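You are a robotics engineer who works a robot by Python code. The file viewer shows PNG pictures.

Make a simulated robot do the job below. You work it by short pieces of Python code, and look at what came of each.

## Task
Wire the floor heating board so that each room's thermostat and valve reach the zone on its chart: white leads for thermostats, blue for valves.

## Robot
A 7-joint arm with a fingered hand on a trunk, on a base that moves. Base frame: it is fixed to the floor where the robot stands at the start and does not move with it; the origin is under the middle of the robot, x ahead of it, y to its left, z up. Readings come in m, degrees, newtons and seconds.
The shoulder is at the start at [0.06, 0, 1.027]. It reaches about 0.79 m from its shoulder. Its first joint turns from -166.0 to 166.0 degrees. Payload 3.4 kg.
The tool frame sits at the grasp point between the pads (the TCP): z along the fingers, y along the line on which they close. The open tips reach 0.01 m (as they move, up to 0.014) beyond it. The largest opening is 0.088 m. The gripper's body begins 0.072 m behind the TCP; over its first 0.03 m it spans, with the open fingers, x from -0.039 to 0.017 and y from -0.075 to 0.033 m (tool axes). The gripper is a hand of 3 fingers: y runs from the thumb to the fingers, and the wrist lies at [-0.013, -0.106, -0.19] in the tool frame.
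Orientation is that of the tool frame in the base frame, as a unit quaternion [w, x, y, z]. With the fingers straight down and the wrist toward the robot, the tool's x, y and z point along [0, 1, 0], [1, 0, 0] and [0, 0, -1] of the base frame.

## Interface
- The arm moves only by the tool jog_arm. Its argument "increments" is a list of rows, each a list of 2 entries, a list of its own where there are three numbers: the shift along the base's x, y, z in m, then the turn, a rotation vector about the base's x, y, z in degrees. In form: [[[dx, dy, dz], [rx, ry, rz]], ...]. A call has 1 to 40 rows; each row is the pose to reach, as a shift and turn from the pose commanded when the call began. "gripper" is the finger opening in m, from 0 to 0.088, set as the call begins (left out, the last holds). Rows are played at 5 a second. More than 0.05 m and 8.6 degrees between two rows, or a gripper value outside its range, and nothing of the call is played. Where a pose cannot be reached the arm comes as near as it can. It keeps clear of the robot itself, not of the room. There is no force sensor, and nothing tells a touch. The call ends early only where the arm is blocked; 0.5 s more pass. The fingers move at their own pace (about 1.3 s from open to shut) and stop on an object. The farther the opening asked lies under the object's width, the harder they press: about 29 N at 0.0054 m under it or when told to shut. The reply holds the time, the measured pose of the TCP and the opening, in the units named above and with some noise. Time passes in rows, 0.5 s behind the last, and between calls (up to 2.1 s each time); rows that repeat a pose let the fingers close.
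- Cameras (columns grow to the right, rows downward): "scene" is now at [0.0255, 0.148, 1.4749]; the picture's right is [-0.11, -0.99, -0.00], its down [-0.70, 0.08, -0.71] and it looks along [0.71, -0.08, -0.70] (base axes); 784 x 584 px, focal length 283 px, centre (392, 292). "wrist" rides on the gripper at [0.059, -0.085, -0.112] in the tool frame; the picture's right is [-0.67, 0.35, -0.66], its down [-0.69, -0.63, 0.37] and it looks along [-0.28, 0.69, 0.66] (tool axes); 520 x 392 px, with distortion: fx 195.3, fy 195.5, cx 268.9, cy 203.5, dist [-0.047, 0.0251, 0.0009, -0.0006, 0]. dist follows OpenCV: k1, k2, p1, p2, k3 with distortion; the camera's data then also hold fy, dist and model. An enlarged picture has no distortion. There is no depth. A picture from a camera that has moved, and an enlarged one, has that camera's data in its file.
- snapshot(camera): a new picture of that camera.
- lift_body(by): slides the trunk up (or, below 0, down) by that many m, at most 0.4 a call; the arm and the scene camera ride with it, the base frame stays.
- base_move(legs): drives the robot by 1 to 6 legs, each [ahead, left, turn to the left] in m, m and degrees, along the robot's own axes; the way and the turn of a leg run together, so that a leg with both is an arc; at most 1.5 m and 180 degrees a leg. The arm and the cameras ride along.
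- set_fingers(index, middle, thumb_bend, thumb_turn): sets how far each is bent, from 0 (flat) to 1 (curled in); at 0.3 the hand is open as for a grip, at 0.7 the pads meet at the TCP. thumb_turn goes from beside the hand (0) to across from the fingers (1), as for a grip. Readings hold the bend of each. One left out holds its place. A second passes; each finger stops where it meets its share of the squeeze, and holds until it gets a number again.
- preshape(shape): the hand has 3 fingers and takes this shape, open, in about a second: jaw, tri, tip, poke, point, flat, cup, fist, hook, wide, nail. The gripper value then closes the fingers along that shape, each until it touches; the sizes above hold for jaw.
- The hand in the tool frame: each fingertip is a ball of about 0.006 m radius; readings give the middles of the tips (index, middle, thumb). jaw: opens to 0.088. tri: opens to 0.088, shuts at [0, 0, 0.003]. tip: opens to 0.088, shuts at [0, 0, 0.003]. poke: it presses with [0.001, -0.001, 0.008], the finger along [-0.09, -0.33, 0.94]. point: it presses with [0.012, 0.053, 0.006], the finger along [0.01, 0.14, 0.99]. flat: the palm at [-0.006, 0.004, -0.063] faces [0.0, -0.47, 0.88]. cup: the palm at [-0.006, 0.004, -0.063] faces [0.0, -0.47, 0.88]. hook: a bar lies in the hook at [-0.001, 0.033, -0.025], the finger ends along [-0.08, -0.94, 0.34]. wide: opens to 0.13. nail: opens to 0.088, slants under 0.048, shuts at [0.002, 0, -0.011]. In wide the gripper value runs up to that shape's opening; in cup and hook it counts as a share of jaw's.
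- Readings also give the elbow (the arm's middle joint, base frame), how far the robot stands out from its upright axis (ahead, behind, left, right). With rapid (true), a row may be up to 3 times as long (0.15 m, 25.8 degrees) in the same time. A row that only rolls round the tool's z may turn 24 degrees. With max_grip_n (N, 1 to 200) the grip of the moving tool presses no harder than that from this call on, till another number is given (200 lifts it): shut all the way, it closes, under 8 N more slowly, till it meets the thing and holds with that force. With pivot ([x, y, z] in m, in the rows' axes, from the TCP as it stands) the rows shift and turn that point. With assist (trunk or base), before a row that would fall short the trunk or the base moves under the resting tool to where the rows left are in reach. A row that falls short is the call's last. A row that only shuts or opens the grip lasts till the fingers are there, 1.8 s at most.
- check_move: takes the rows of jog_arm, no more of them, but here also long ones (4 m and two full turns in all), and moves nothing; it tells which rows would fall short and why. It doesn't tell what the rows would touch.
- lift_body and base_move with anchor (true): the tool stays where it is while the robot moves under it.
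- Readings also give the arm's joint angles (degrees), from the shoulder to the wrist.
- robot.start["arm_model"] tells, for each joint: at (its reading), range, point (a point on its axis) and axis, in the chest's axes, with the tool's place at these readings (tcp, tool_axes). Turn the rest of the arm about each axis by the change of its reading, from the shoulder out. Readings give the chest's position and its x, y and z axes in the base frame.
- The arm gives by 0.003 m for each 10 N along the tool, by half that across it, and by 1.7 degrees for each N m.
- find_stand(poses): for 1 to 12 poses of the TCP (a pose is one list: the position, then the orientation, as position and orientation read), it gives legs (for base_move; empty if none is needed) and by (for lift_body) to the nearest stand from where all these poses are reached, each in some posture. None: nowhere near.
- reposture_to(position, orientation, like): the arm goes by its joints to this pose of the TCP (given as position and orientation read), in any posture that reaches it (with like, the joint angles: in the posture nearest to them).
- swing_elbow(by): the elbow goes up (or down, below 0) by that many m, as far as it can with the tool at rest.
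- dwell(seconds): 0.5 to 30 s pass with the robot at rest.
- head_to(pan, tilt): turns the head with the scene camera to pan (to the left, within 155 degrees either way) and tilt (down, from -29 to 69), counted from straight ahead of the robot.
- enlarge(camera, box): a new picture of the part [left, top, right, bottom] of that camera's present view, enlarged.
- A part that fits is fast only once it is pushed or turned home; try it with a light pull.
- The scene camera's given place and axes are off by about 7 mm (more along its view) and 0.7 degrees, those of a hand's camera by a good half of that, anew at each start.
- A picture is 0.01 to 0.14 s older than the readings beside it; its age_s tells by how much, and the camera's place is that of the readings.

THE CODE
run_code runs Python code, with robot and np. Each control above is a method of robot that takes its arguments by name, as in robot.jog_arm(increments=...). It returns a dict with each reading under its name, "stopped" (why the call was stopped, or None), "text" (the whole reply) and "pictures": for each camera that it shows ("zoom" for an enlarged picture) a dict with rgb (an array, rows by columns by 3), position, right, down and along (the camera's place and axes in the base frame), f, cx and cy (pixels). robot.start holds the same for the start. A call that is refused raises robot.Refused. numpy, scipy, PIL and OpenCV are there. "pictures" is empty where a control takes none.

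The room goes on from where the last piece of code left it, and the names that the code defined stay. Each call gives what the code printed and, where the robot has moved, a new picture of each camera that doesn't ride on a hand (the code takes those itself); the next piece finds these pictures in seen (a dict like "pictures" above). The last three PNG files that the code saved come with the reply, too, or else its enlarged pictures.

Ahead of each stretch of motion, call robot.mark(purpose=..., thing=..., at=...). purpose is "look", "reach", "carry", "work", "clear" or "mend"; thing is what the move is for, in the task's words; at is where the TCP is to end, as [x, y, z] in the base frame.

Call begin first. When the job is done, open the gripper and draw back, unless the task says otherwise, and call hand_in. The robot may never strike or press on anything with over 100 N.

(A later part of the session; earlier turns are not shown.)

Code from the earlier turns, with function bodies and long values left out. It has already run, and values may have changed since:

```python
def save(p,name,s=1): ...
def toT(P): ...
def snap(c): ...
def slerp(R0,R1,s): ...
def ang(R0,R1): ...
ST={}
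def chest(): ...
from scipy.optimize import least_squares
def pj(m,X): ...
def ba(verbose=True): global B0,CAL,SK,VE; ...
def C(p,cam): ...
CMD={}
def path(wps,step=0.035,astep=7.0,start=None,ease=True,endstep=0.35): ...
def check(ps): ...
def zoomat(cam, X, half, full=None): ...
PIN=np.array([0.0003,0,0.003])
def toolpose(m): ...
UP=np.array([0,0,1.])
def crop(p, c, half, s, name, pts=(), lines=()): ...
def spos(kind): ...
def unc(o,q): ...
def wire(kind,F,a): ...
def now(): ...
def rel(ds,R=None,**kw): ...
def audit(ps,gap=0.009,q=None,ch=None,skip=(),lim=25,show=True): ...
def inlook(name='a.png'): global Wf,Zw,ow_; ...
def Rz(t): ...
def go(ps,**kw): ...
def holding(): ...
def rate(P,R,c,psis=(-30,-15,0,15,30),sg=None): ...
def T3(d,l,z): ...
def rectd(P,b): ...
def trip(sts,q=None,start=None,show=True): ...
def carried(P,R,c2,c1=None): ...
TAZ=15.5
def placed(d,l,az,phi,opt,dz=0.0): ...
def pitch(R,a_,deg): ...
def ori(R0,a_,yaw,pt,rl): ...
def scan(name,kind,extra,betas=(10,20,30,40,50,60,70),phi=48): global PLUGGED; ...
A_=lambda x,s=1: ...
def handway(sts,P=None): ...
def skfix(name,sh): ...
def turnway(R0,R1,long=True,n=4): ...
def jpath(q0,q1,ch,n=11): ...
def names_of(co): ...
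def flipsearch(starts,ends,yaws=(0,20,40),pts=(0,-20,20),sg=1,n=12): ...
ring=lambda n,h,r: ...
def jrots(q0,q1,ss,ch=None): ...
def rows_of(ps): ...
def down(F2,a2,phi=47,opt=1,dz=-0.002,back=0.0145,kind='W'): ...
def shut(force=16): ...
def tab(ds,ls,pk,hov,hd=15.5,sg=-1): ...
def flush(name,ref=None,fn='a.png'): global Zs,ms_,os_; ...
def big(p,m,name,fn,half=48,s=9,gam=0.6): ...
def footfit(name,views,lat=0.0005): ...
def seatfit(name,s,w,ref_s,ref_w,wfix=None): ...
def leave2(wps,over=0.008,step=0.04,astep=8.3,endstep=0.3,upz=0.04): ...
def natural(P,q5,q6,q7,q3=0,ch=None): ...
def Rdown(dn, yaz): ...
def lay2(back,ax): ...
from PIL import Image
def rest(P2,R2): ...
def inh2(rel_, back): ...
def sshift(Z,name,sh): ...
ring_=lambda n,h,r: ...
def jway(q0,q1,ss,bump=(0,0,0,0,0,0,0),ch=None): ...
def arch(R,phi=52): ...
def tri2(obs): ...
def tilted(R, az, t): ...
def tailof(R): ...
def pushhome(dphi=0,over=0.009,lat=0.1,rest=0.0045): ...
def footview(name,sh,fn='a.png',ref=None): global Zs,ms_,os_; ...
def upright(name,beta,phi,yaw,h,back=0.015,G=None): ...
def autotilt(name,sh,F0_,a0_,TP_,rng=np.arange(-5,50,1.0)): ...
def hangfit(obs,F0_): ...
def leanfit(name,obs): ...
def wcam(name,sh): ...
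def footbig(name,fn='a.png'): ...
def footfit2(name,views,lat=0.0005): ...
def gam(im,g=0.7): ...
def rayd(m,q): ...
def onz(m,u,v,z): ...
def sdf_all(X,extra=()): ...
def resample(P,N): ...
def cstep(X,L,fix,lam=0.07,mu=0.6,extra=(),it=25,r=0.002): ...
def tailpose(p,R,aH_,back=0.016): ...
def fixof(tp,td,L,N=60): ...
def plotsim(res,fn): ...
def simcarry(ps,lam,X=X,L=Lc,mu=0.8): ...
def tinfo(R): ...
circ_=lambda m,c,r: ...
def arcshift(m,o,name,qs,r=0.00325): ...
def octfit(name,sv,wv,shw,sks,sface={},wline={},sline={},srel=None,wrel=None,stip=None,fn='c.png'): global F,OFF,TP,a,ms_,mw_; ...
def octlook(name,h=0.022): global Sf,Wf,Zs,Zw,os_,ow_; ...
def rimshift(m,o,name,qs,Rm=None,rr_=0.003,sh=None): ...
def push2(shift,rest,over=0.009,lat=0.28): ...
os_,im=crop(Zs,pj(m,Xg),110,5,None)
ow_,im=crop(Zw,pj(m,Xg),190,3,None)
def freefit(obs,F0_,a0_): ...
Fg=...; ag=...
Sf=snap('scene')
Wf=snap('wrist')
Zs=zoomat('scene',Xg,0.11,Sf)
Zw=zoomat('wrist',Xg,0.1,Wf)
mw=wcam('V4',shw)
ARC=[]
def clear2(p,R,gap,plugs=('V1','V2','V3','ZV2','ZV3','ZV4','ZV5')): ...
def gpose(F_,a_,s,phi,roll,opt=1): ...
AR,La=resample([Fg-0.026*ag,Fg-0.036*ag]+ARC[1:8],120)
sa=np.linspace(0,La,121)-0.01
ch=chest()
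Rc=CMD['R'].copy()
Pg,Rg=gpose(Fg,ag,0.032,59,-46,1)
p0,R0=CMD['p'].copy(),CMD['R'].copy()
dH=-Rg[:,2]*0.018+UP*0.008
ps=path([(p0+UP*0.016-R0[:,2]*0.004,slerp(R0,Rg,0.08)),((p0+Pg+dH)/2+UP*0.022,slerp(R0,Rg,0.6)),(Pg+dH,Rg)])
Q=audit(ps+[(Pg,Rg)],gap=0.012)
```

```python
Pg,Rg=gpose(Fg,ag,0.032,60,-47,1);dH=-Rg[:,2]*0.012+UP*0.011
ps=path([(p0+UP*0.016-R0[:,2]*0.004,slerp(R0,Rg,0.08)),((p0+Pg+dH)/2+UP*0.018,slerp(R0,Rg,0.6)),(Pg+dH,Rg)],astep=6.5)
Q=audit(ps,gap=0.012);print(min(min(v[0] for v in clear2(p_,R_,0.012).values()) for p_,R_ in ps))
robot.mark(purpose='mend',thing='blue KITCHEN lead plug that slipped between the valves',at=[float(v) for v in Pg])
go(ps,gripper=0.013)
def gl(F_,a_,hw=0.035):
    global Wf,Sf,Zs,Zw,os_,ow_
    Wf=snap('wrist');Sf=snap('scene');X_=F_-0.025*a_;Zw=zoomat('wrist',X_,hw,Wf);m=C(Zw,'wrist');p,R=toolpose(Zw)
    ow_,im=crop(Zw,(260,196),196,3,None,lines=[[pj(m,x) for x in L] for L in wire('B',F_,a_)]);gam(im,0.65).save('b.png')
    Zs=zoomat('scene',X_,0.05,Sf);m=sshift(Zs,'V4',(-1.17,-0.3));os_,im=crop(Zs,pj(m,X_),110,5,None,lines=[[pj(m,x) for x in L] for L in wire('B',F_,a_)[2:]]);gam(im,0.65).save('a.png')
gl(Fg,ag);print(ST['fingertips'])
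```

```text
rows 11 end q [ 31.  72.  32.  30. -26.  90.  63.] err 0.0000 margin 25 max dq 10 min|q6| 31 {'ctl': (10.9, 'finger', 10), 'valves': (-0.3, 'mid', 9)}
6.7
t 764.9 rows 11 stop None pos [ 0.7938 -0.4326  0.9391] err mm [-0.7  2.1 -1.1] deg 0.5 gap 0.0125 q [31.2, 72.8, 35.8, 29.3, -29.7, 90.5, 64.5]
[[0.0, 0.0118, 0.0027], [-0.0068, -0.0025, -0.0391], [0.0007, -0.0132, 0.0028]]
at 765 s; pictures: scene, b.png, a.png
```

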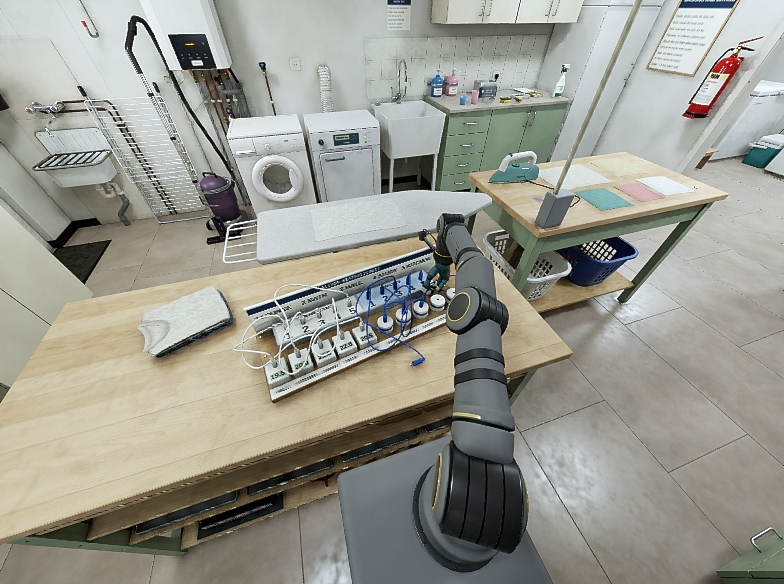

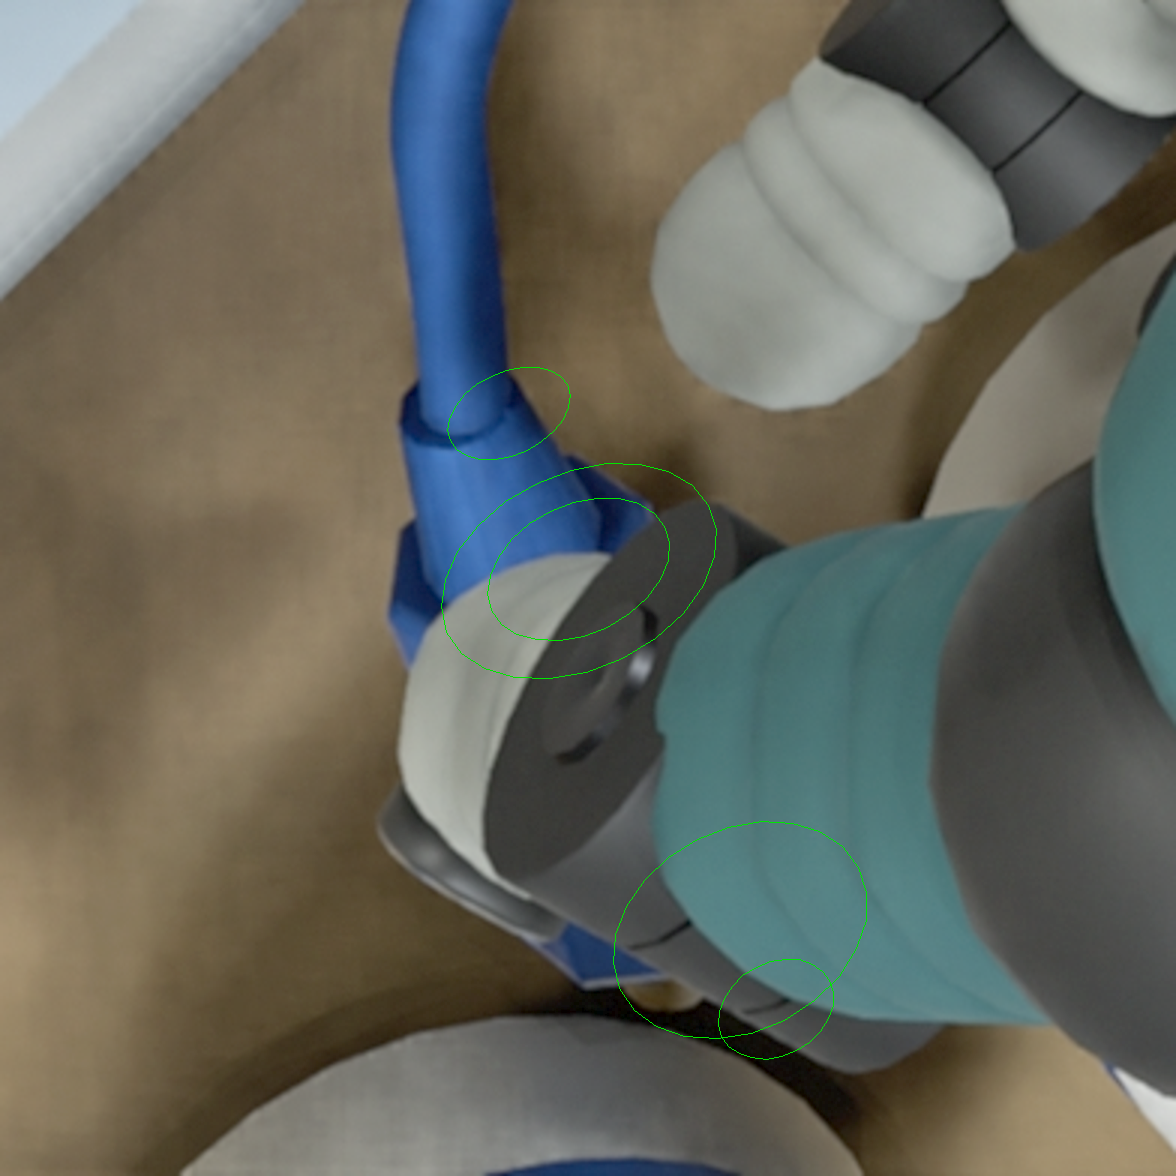

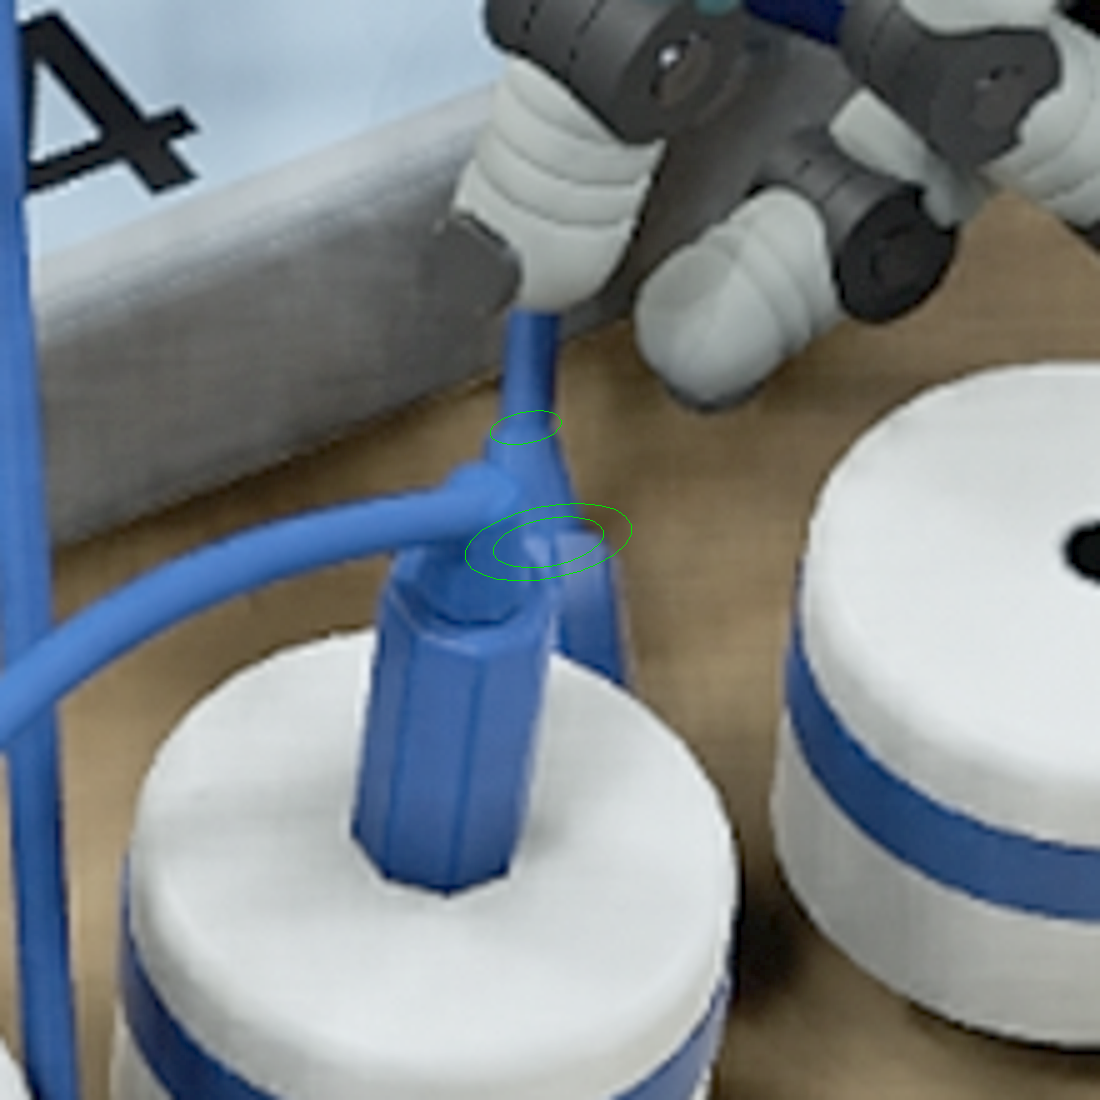

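```python
m1=C(Zw,'wrist');ms=sshift(Zs,'V4',(-1.17,-0.3));S=spos('B')
old_q={k:pj(mw,Fg+S[k]*ag) for k in S}
def un_(x): return x[:3],np.array([np.cos(x[3])*np.cos(x[4]),np.sin(x[3])*np.cos(x[4]),np.sin(x[4])])
def res_(x):
    F_,a_=un_(x);out=[x[5:8]/0.0015]
    def pt(m,X,q,sd): out.append((pj(m,X)-q)*((X-m['position'])@m['along'])/m['f']/sd)
    for k in S: pt(mw,F_+S[k]*a_,old_q[k],0.0002)
    pt(ms,F_+S['rel']*a_,unc(os_,(526,429)),0.0004);pt(ms,F_+S['back']*a_,unc(os_,(546,533)),0.0006)
    for k,q,sd in(('rel',(458,407),.00015),('back',(520,562),.0003),('tip',(660,962),.0003)): pt(m1,F_+S[k]*a_-x[5:8],unc(ow_,q),sd)
    return np.concatenate(out)
f=least_squares(res_,np.r_[Fg,np.arctan2(ag[1],ag[0]),np.arcsin(ag[2]),0,0,0],x_scale=[1e-3]*3+[.03]*2+[1e-3]*3)
Fg2,ag2=un_(f.x);off=f.x[5:8];print(np.round(f.fun,1),'incl',np.degrees(f.x[4]),'az',(np.degrees(f.x[3])-TAZ)%360,'off',off*1000,'tip z',(Fg2+0.0065*ag2)[2],'pinch moved',((Fg2-0.032*ag2)-(Fg-0.032*ag))*1000)
p,R=toolpose(Zw);print('pinch point in tool',R.T@(Fg2-0.032*ag2-off-p)-PIN,'axis',R.T@ag2)
# check with the head's view of the fingertips
ft=np.array(ST['fingertips'])
for k in(0,2): print((pj(ms,p+off+R@ft[k])-os_[:2])*os_[2])
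Pg,Rg=gpose(Fg2,ag2,0.032,57,-47,1);print(ang(Rg,R),{k:v for k,v in clear2(Pg,Rg,0.012).items() if v[0]<25},{k:v for k,v in clear2(Fg2-0.032*ag2-R@PIN,R,0.012).items() if v[0]<25})
```

```text
[-0.7 -1.5 -0.1 -0.5 -0.5 -0.4  0.2  0.2  0.5  0.5 -0.5  0.3 -0.6 -0.4  1.8  0.1  0.8 -1.  -1.1  1.2 -0.6] incl -23.057779596305743 az 167.1487475781309 off [-1.0516 -2.1932 -0.1003] tip z 0.9032245027176528 pinch moved [ 0.1627  0.0422 -0.2614]
pinch point in tool [0.0011 0.0065 0.0176] axis [-0.805   0.052   0.5909]
[724.9708 324.5973]
[533.4866 228.2473]
4.449532028542761 {'board': (5.9, 'nail'), 'ctl': (8.1, 'finger'), 'table': (23.2, 'nail'), 'V3': (22.6, 'tip'), 'V4': (0.7, 'mid'), 'V5': (9.2, 'mid')} {'board': (5.5, 'nail'), 'ctl': (6.3, 'finger'), 'table': (22.8, 'nail'), 'V3': (23.2, 'tip'), 'V4': (1.0, 'mid'), 'V5': (9.7, 'mid')}
at 765 s; pictures: none, as the robot has not moved
```

```python
d=R.T@(Fg2-0.032*ag2-off-p)-PIN
rel([R@(d*[0.5,0.6,0.2]),R@(d*[1,1,0.5]),R@(d*[1,1,0.82]),R@d])
gl(Fg2-off,ag2);print(ST['fingertips']);p,R=toolpose(Zw);print('pinch point in tool',R.T@(Fg2-0.032*ag2-off-p)-PIN)
```

```text
t 766.2 rows 4 stop None pos [ 0.7912 -0.426   0.9225] err mm [ 0.4  2.  -0.6] deg 0.5 gap 0.0125 q [32.2, 71.9, 35.6, 34.9, -29.5, 86.4, 66.1]
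[[0.0, 0.0118, 0.0027], [-0.0068, -0.0025, -0.0391], [0.0007, -0.0132, 0.0028]]
pinch point in tool [ 0.0012 -0.0005  0.001 ]
at 766 s; pictures: scene, b.png, a.png
```

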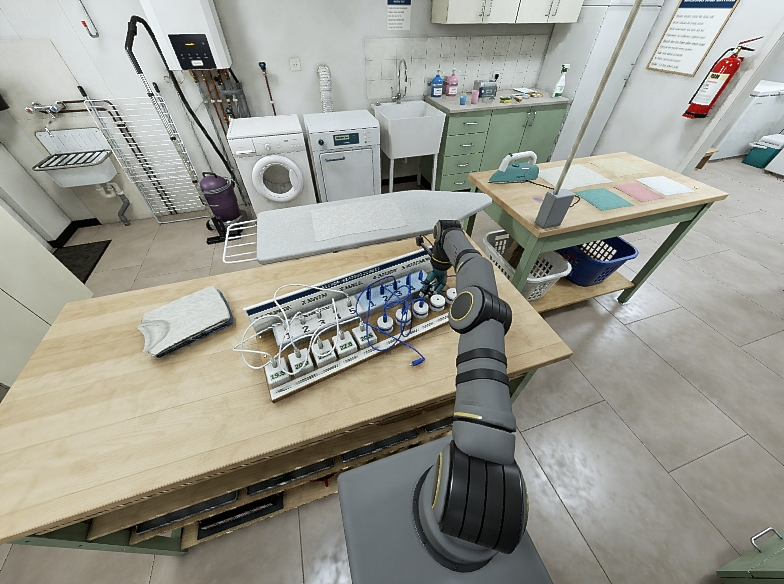

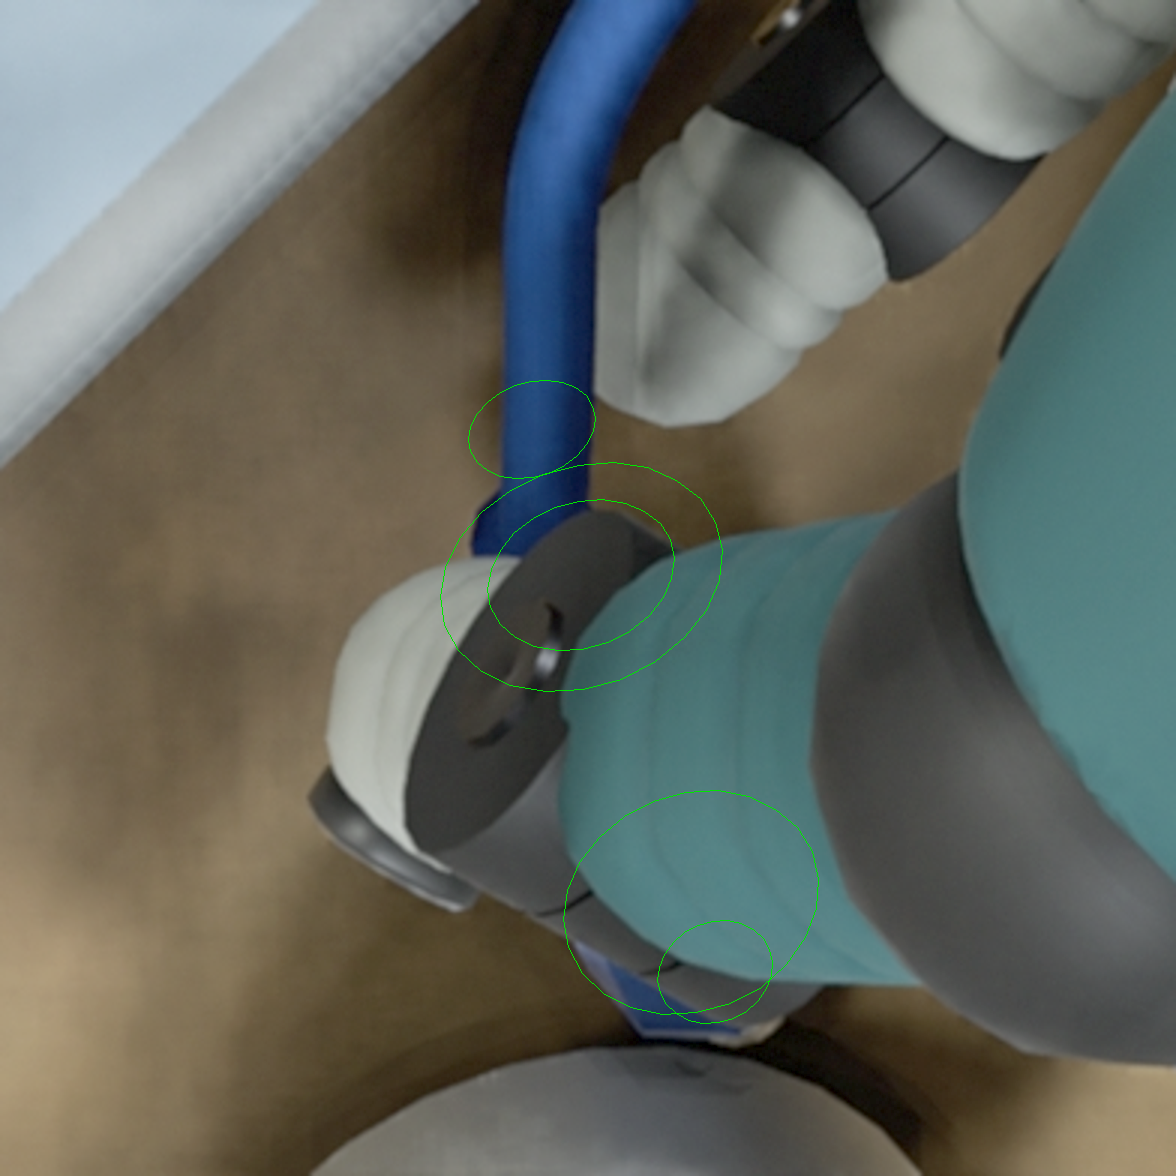

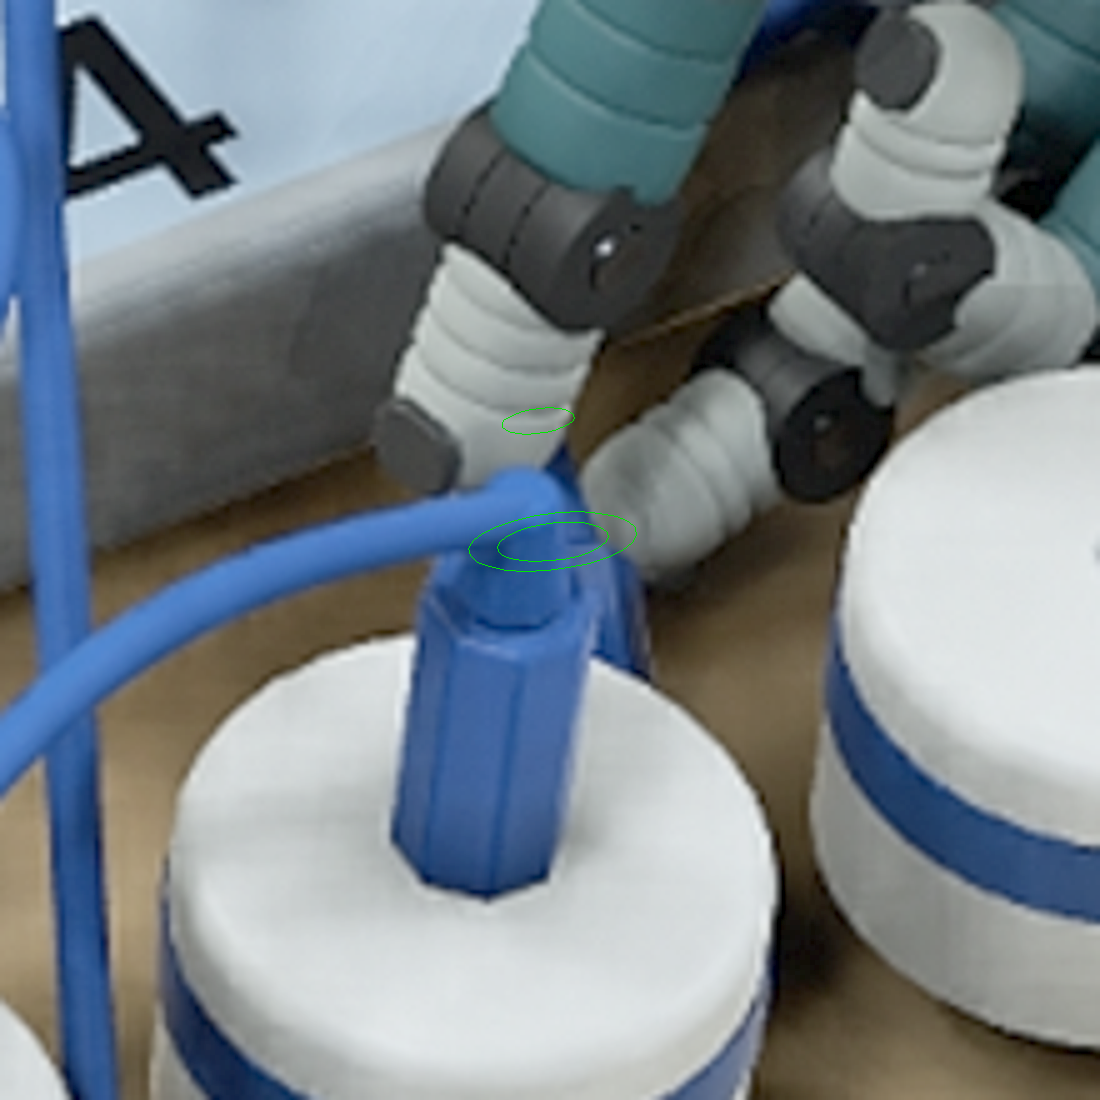

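```python
xa=rimshift(m1,ow_,'V3',[(182,1175),(255,1112),(400,1042),(570,1015),(700,1037),(780,1085),(862,1175)],Rm=0.0188)
m3=C(Zw,'wrist');xb=rimshift(m3,ow_,'V3',[(310,1175),(400,1110),(520,1065),(672,1047),(790,1072),(870,1120),(922,1175)],Rm=0.0188)
print('off as shift',-off@m1['right']*1e3,-off@m1['down']*1e3)
p,R=toolpose(Zw);ft=np.array(ST['fingertips'])
print([np.round((pj(m3,p+R@v)-ow_[:2])*ow_[2]) for v in(ft[0],ft[2],PIN)])
Zs=zoomat('scene',Fg2-0.03*ag2,0.04,Sf);ms=sshift(Zs,'V4',(-1.17,-0.3))
os_,im=crop(Zs,pj(ms,Fg2-0.03*ag2),70,8,None,lines=[[pj(ms,x) for x in L] for L in wire('B',Fg2,ag2)[2:]],pts=[pj(ms,p+off+R@v) for v in(ft[0],ft[2])]);gam(im,0.55).save('a.png')
Image.fromarray(Wf['rgb']).resize((1040,784),Image.BICUBIC).save('b.png')
```

```text
shift [ -7.1646 -12.9012   0.0195] [-0.5  -0.12  0.14  0.37  0.4  -0.01 -0.59]
shift [ -6.722  -12.491    0.0195] [-0.44 -0.    0.12  0.32  0.28 -0.03 -0.42]
off as shift -2.2647836100029375 -0.20366047483941818
[array([695., 309.]), array([462., 716.]), array([588., 491.])]
at 766 s; pictures: a.png, b.png
```

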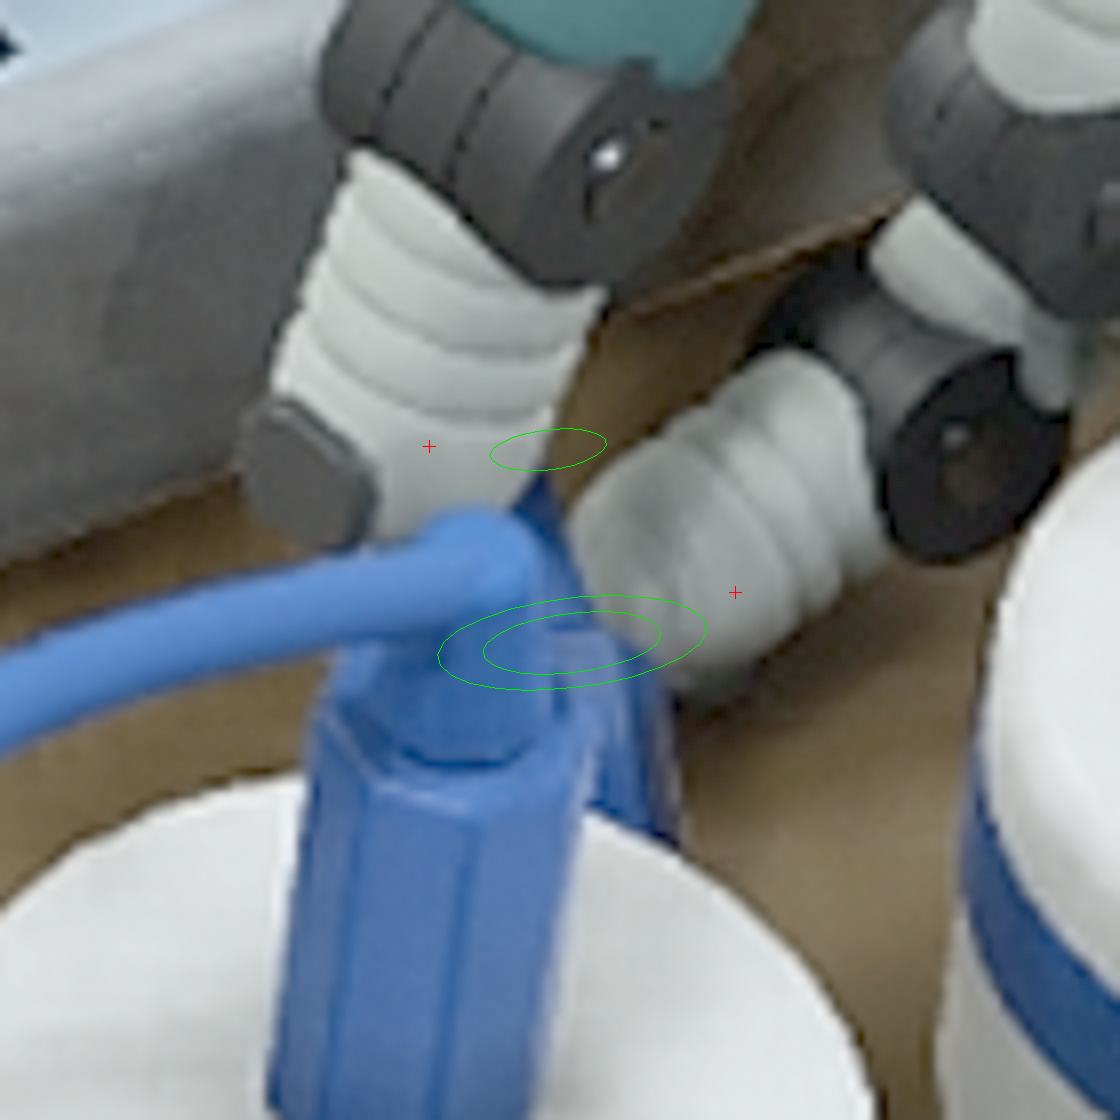

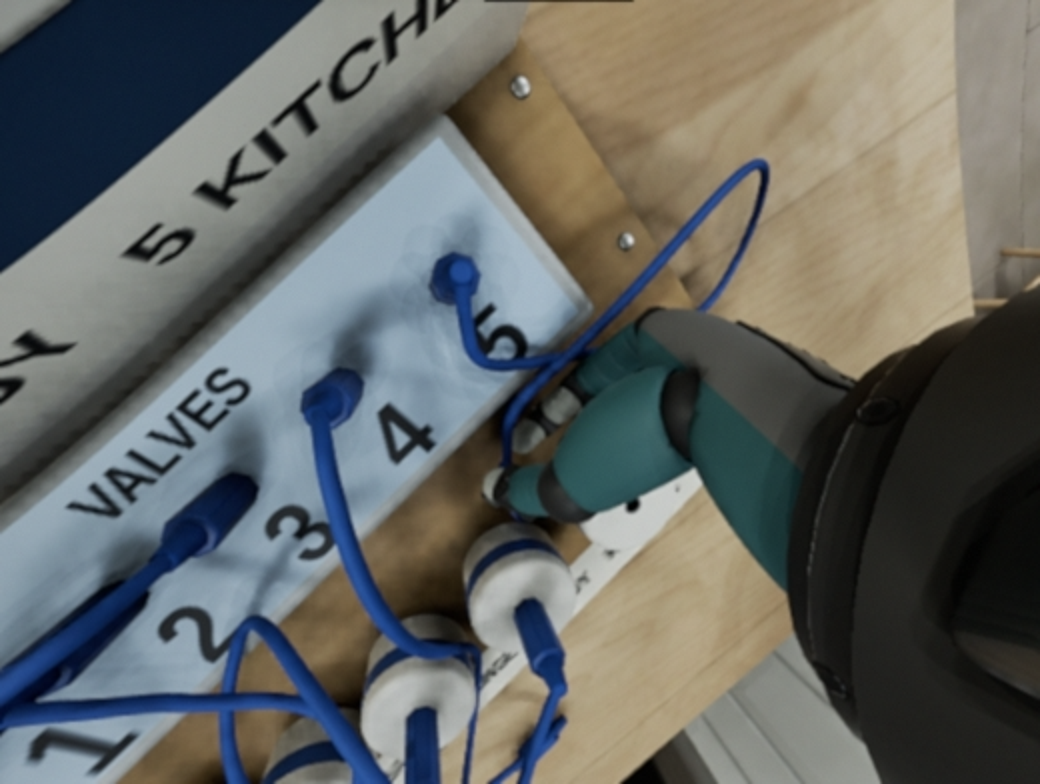

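```python
off3=off-m3['right']*0.00044-m3['down']*0.00041
def res_(x):
    F_,a_=un_(x);out=[]
    def pt(m,X,q,sd): out.append((pj(m,X)-q)*((X-m['position'])@m['along'])/m['f']/sd)
    def edge(m,o,X,r_,q,sd):
        A,B=pj(m,X),pj(m,X+0.01*a_);t=(B-A)/np.linalg.norm(B-A);d_=unc(o,q)-A;out.append([(abs(t[0]*d_[1]-t[1]*d_[0])*((X-m['position'])@m['along'])/m['f']-r_)/sd])
    pt(m3,F_+S['rel']*a_-off3,unc(ow_,(535,532)),0.0004);pt(m3,F_+S['tip']*a_-off3,unc(ow_,(728,995)),0.0004)
    edge(ms,os_,F_-0.035*a_,0.0029,(545,478),0.0003);edge(ms,os_,F_-0.027*a_,0.0041,(600,615),0.0003);edge(ms,os_,F_-0.016*a_,0.0063,(683,830),0.0003)
    X=F_-0.026*a_;out.append([(pj(ms,X)[1]-unc(os_,(0,662))[1])*0.93/ms['f']/0.001])
    out.append([((F_+0.0065*a_)[2]-(Fg2+0.0065*ag2)[2])/0.0007])
    return np.concatenate(out)
f=least_squares(res_,np.r_[Fg2,np.arctan2(ag2[1],ag2[0]),np.arcsin(ag2[2])],x_scale=[1e-3]*3+[.03]*2)
Fg3,ag3=un_(f.x);print(np.round(f.fun,1),'incl',np.degrees(f.x[4]),'az',(np.degrees(f.x[3])-TAZ)%360,np.round(np.sqrt(np.diag(np.linalg.inv(f.jac.T@f.jac))),4))
print('face moved',toT(Fg3)-toT(Fg2),Fg3[2]-Fg2[2],'tail moved',toT(Fg3-0.036*ag3)-toT(Fg2-0.036*ag2),(Fg3-0.036*ag3-Fg2+0.036*ag2)[2])
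d=R.T@(Fg3-0.032*ag3-off3-p)-PIN;at=R.T@ag3;print('pinch point in tool',d,'axis',at,'along',d@at,'across',d@np.cross(at,[0,1,0]))
print({k:v for k,v in clear2(p+off3+R@d,R,0.012).items() if v[0]<12})
```

```text
[-3.7  0.8 -0.7  0.7 -1.5 -0.8 -1.3  0.3 -1. ] incl -26.665254448900626 az 171.5691058904842 [0.0004 0.0003 0.0005 0.0121 0.0157]
face moved [-0.0015  0.0012] -0.0003163677249654606 tail moved [-0.002   0.0039] 0.0017398783494362371
pinch point in tool [-0.0007 -0.0044  0.0025] axis [-0.8026  0.1444  0.5787] along 0.0013835264426501298 across -0.0016253599908737947
{'board': (7.1, 'nail'), 'ctl': (7.9, 'finger'), 'V4': (-1.8, 'mid'), 'V5': (11.7, 'mid')}
at 766 s; pictures: none, as the robot has not moved
```

```python
d=R@np.array([-0.0003,-0.002,0.002])
rel([d,d]);r=rel([(0,0,0)]*3,gripper=0.0,max_grip_n=12);holding()
inlook('b.png');Zs=zoomat('scene',Fg2-0.03*ag2,0.04);ms=sshift(Zs,'V4',(-1.17,-0.3));os_,im=crop(Zs,pj(ms,Fg2-0.03*ag2),70,7,None);gam(im,0.55).save('a.png')
```

```text
t 766.9 rows 2 stop None pos [ 0.7909 -0.4254  0.9213] err mm [ 1.7  0.2 -1.8] deg 0.5 gap 0.0125 q [32.4, 71.4, 35.6, 36.0, -29.4, 85.9, 66.6]
t 768.5 rows 3 stop None pos [ 0.7908 -0.4251  0.9211] err mm [ 1.6  0.5 -2. ] deg 0.5 gap 0.0 q [32.4, 71.5, 35.6, 36.0, -29.4, 86.0, 66.5]
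tips apart 0.0122 [0.0009 0.0058 0.0038] [-0.0007 -0.0064  0.0028]
at 769 s; pictures: scene, b.png, a.png
```

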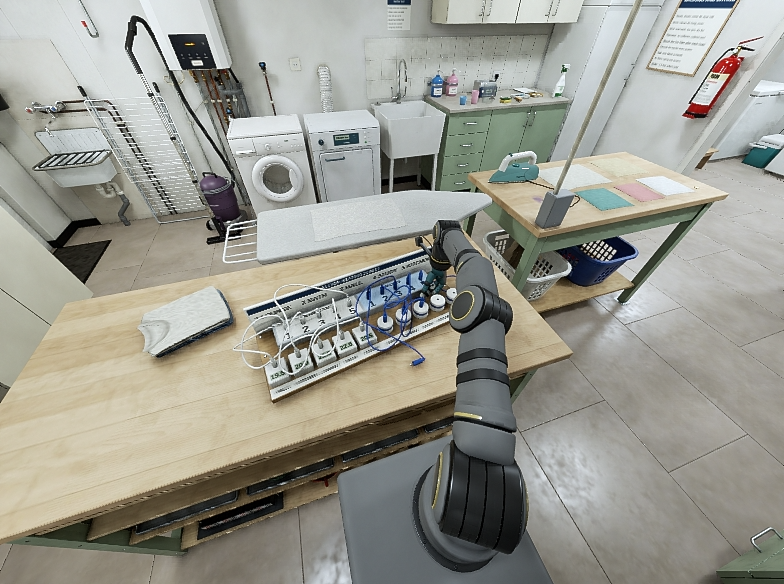

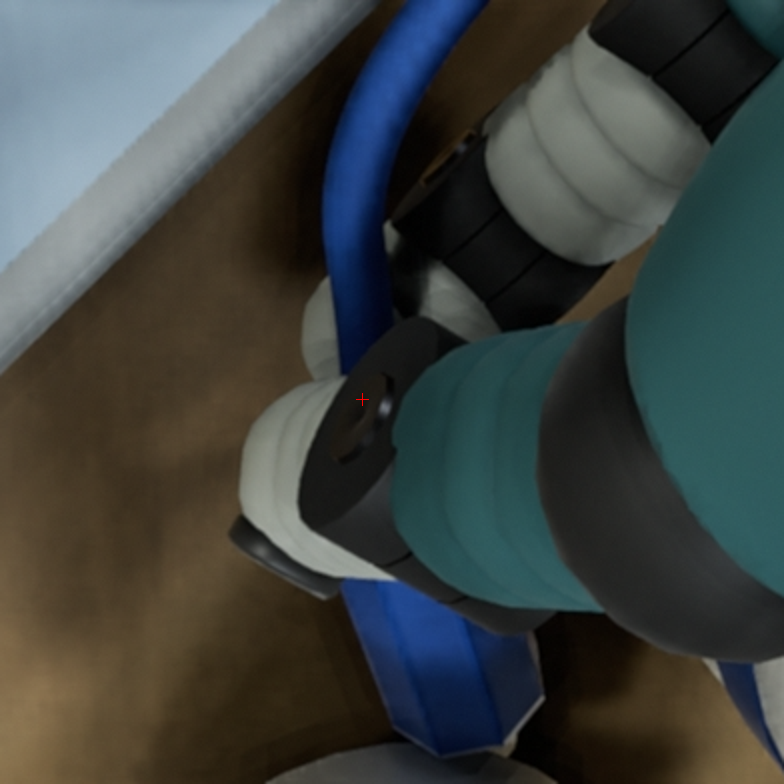

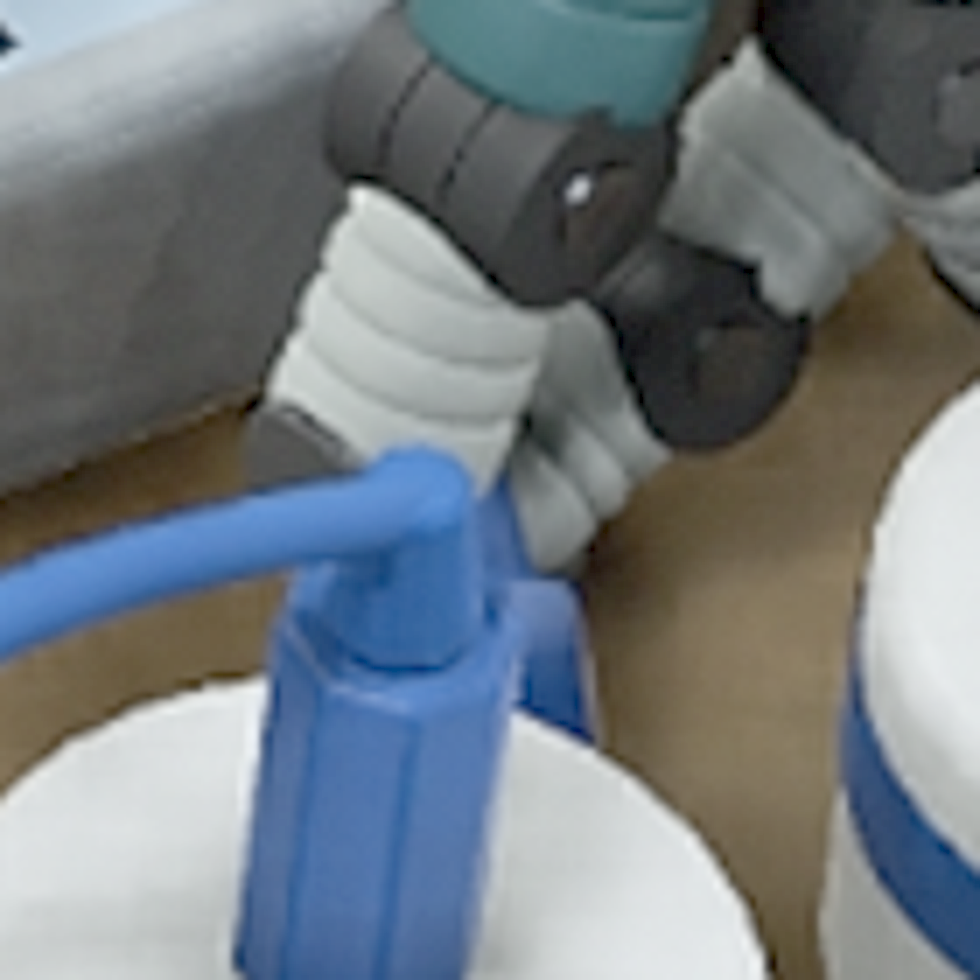

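```python
robot.mark(purpose='mend',thing='blue KITCHEN lead plug, lifted out from between the valves',at=[float(v) for v in CMD['p']+UP*0.05])
dd=T3(-0.004,-0.004,0)-T3(0,0,0)
rel([UP*0.003,UP*0.011,UP*0.024+dd*0.3,UP*0.038+dd*0.7,UP*0.046+dd]);holding()
inlook('b.png');Zs=zoomat('scene',CMD['p'],0.06);ms=sshift(Zs,'V4',(-1.17,-0.3));os_,im=crop(Zs,pj(ms,CMD['p']-UP*0.012),110,4,None);gam(im,0.65).save('a.png')
```

```text
t 770.1 rows 5 stop None pos [ 0.7873 -0.4291  0.9675] err mm [ 0.8  1.4 -1.6] deg 0.5 gap 0.0 q [32.6, 67.3, 35.7, 34.6, -28.0, 91.0, 65.8]
tips apart 0.0122 [0.0009 0.0058 0.0038] [-0.0007 -0.0064  0.0028]
at 770 s; pictures: scene, b.png, a.png
```

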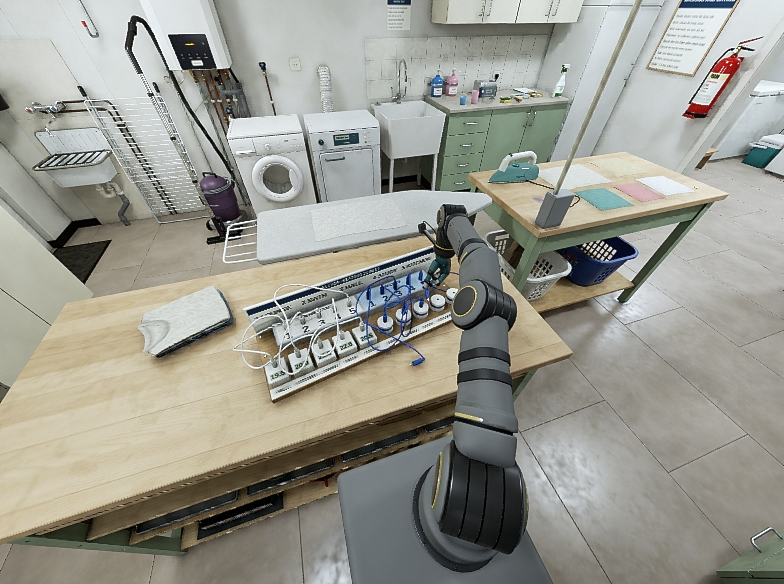

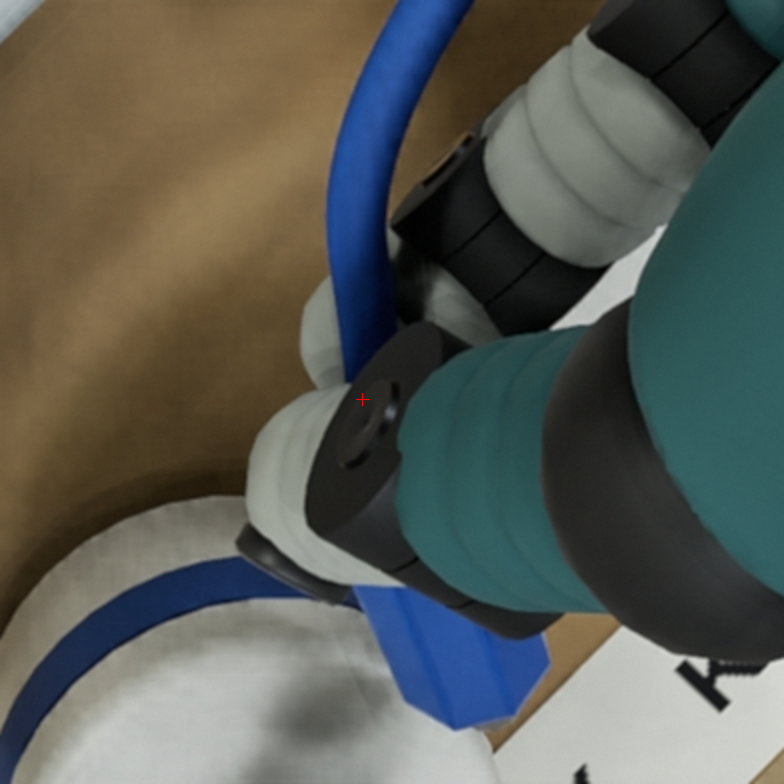

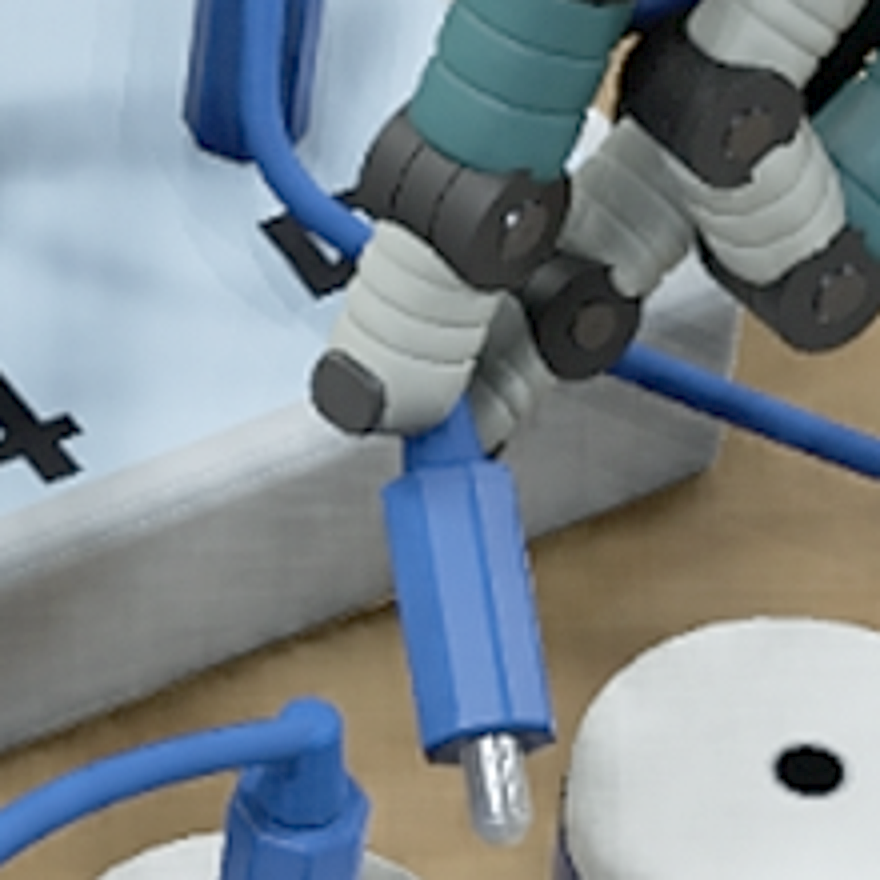

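```python
m4=C(Zw,'wrist');m4['position']=m4['position']+off3
Fh,ah=freefit([(ms,os_,'tip',(500,812),.0002),(ms,os_,'face',(490,742),.0003),(ms,os_,'back',(445,478),.0003),(m4,ow_,'face',(476,665),.0003)],Fg3+UP*0.046,ag3)
p,R=toolpose(Zw);G=p+off3+R@PIN;at=R.T@ah;s_=(Fh-G)@ah
print('axis in tool',at,'phi %.1f yaw %.1f'%(np.degrees(np.arctan2(-at[0],at[2])),np.degrees(np.arcsin(at[1]))),'pinch behind face',s_,'axis - pinch in tool',R.T@(Fh-s_*ah-G))
HF=R.T@(Fh-p-off3);HA=at;print(HF)
```

```text
face [ 0.2539 -1.0739] 0.9508551334595519 table az 170.1 incl -25.3 sd [0.22 0.14 0.26] [0.9 2. ] res [ 1.8 -0.5  0.7  0.5  0.7 -0.2 -4.   1. ]
axis in tool [-0.8054  0.1127  0.5819] phi 54.2 yaw 6.5 pinch behind face 0.034306065076632905 axis - pinch in tool [ 0.     -0.0009  0.0002]
[-0.0273  0.003   0.0232]
at 770 s; pictures: none, as the robot has not moved
```

```python
now();p0,R0=CMD['p'].copy(),CMD['R'].copy();HE=HF+0.0095*HA
Ph,Ri=upright('V4',52,54.2,6.5,0.009,0.0343);E0_=p0+R0@HE;E1_=SK['V4']+UP*0.008-off3*0
n=int(np.ceil(ang(R0,Ri)/6.0))+2;ps=[]
for s in np.linspace(0,1,n+1)[1:]:
    u=0.35*s+0.65*(3*s*s-2*s**3);R_=slerp(R0,Ri,u);E_=E0_+(E1_-E0_)*u+UP*0.008*np.sin(np.pi*u);ps.append((E_-R_@HE,R_))
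Q=audit(ps,gap=0.003);print(np.round(Q[::3]));print(min(min(v[0] for v in clear2(p_,R_,0.003).values()) for p_,R_ in ps))
assert np.abs(Q[:,5]).min()>14
robot.mark(purpose='carry',thing='blue KITCHEN lead plug to the KITCHEN valve',at=[float(v) for v in ps[-1][0]])
go(ps);holding();octlook('V4',0.028);save(zoomat('scene',SK['V4']+UP*0.03,0.2,Sf),'c.png')
```

```text
rows 14 end q [ 93.  67.  71. 100. -11.  24.   4.] err 0.0000 margin 27 max dq 8 min|q6| 24 {'valves': (21.6, 'mid', 0)}
[[ 36.  63.  36.  43. -26.  86.  66.]
 [ 47.  52.  39.  65. -22.  67.  60.]
 [ 63.  45.  49.  84. -16.  45.  45.]
 [ 81.  51.  62.  96. -11.  29.  24.]
 [ 92.  64.  70. 100. -11.  24.   7.]]
22.4
t 773.3 rows 14 stop None pos [ 0.763  -0.4662  0.9916] err mm [0.3 0.5 1.1] deg 0.1 gap 0.0 q [93.8, 70.1, 74.5, 99.5, -22.5, 24.9, 13.0]
tips apart 0.0122 [0.0009 0.0058 0.0038] [-0.0007 -0.0064  0.0028]
at 773 s; pictures: scene, a.png, b.png, c.png
```

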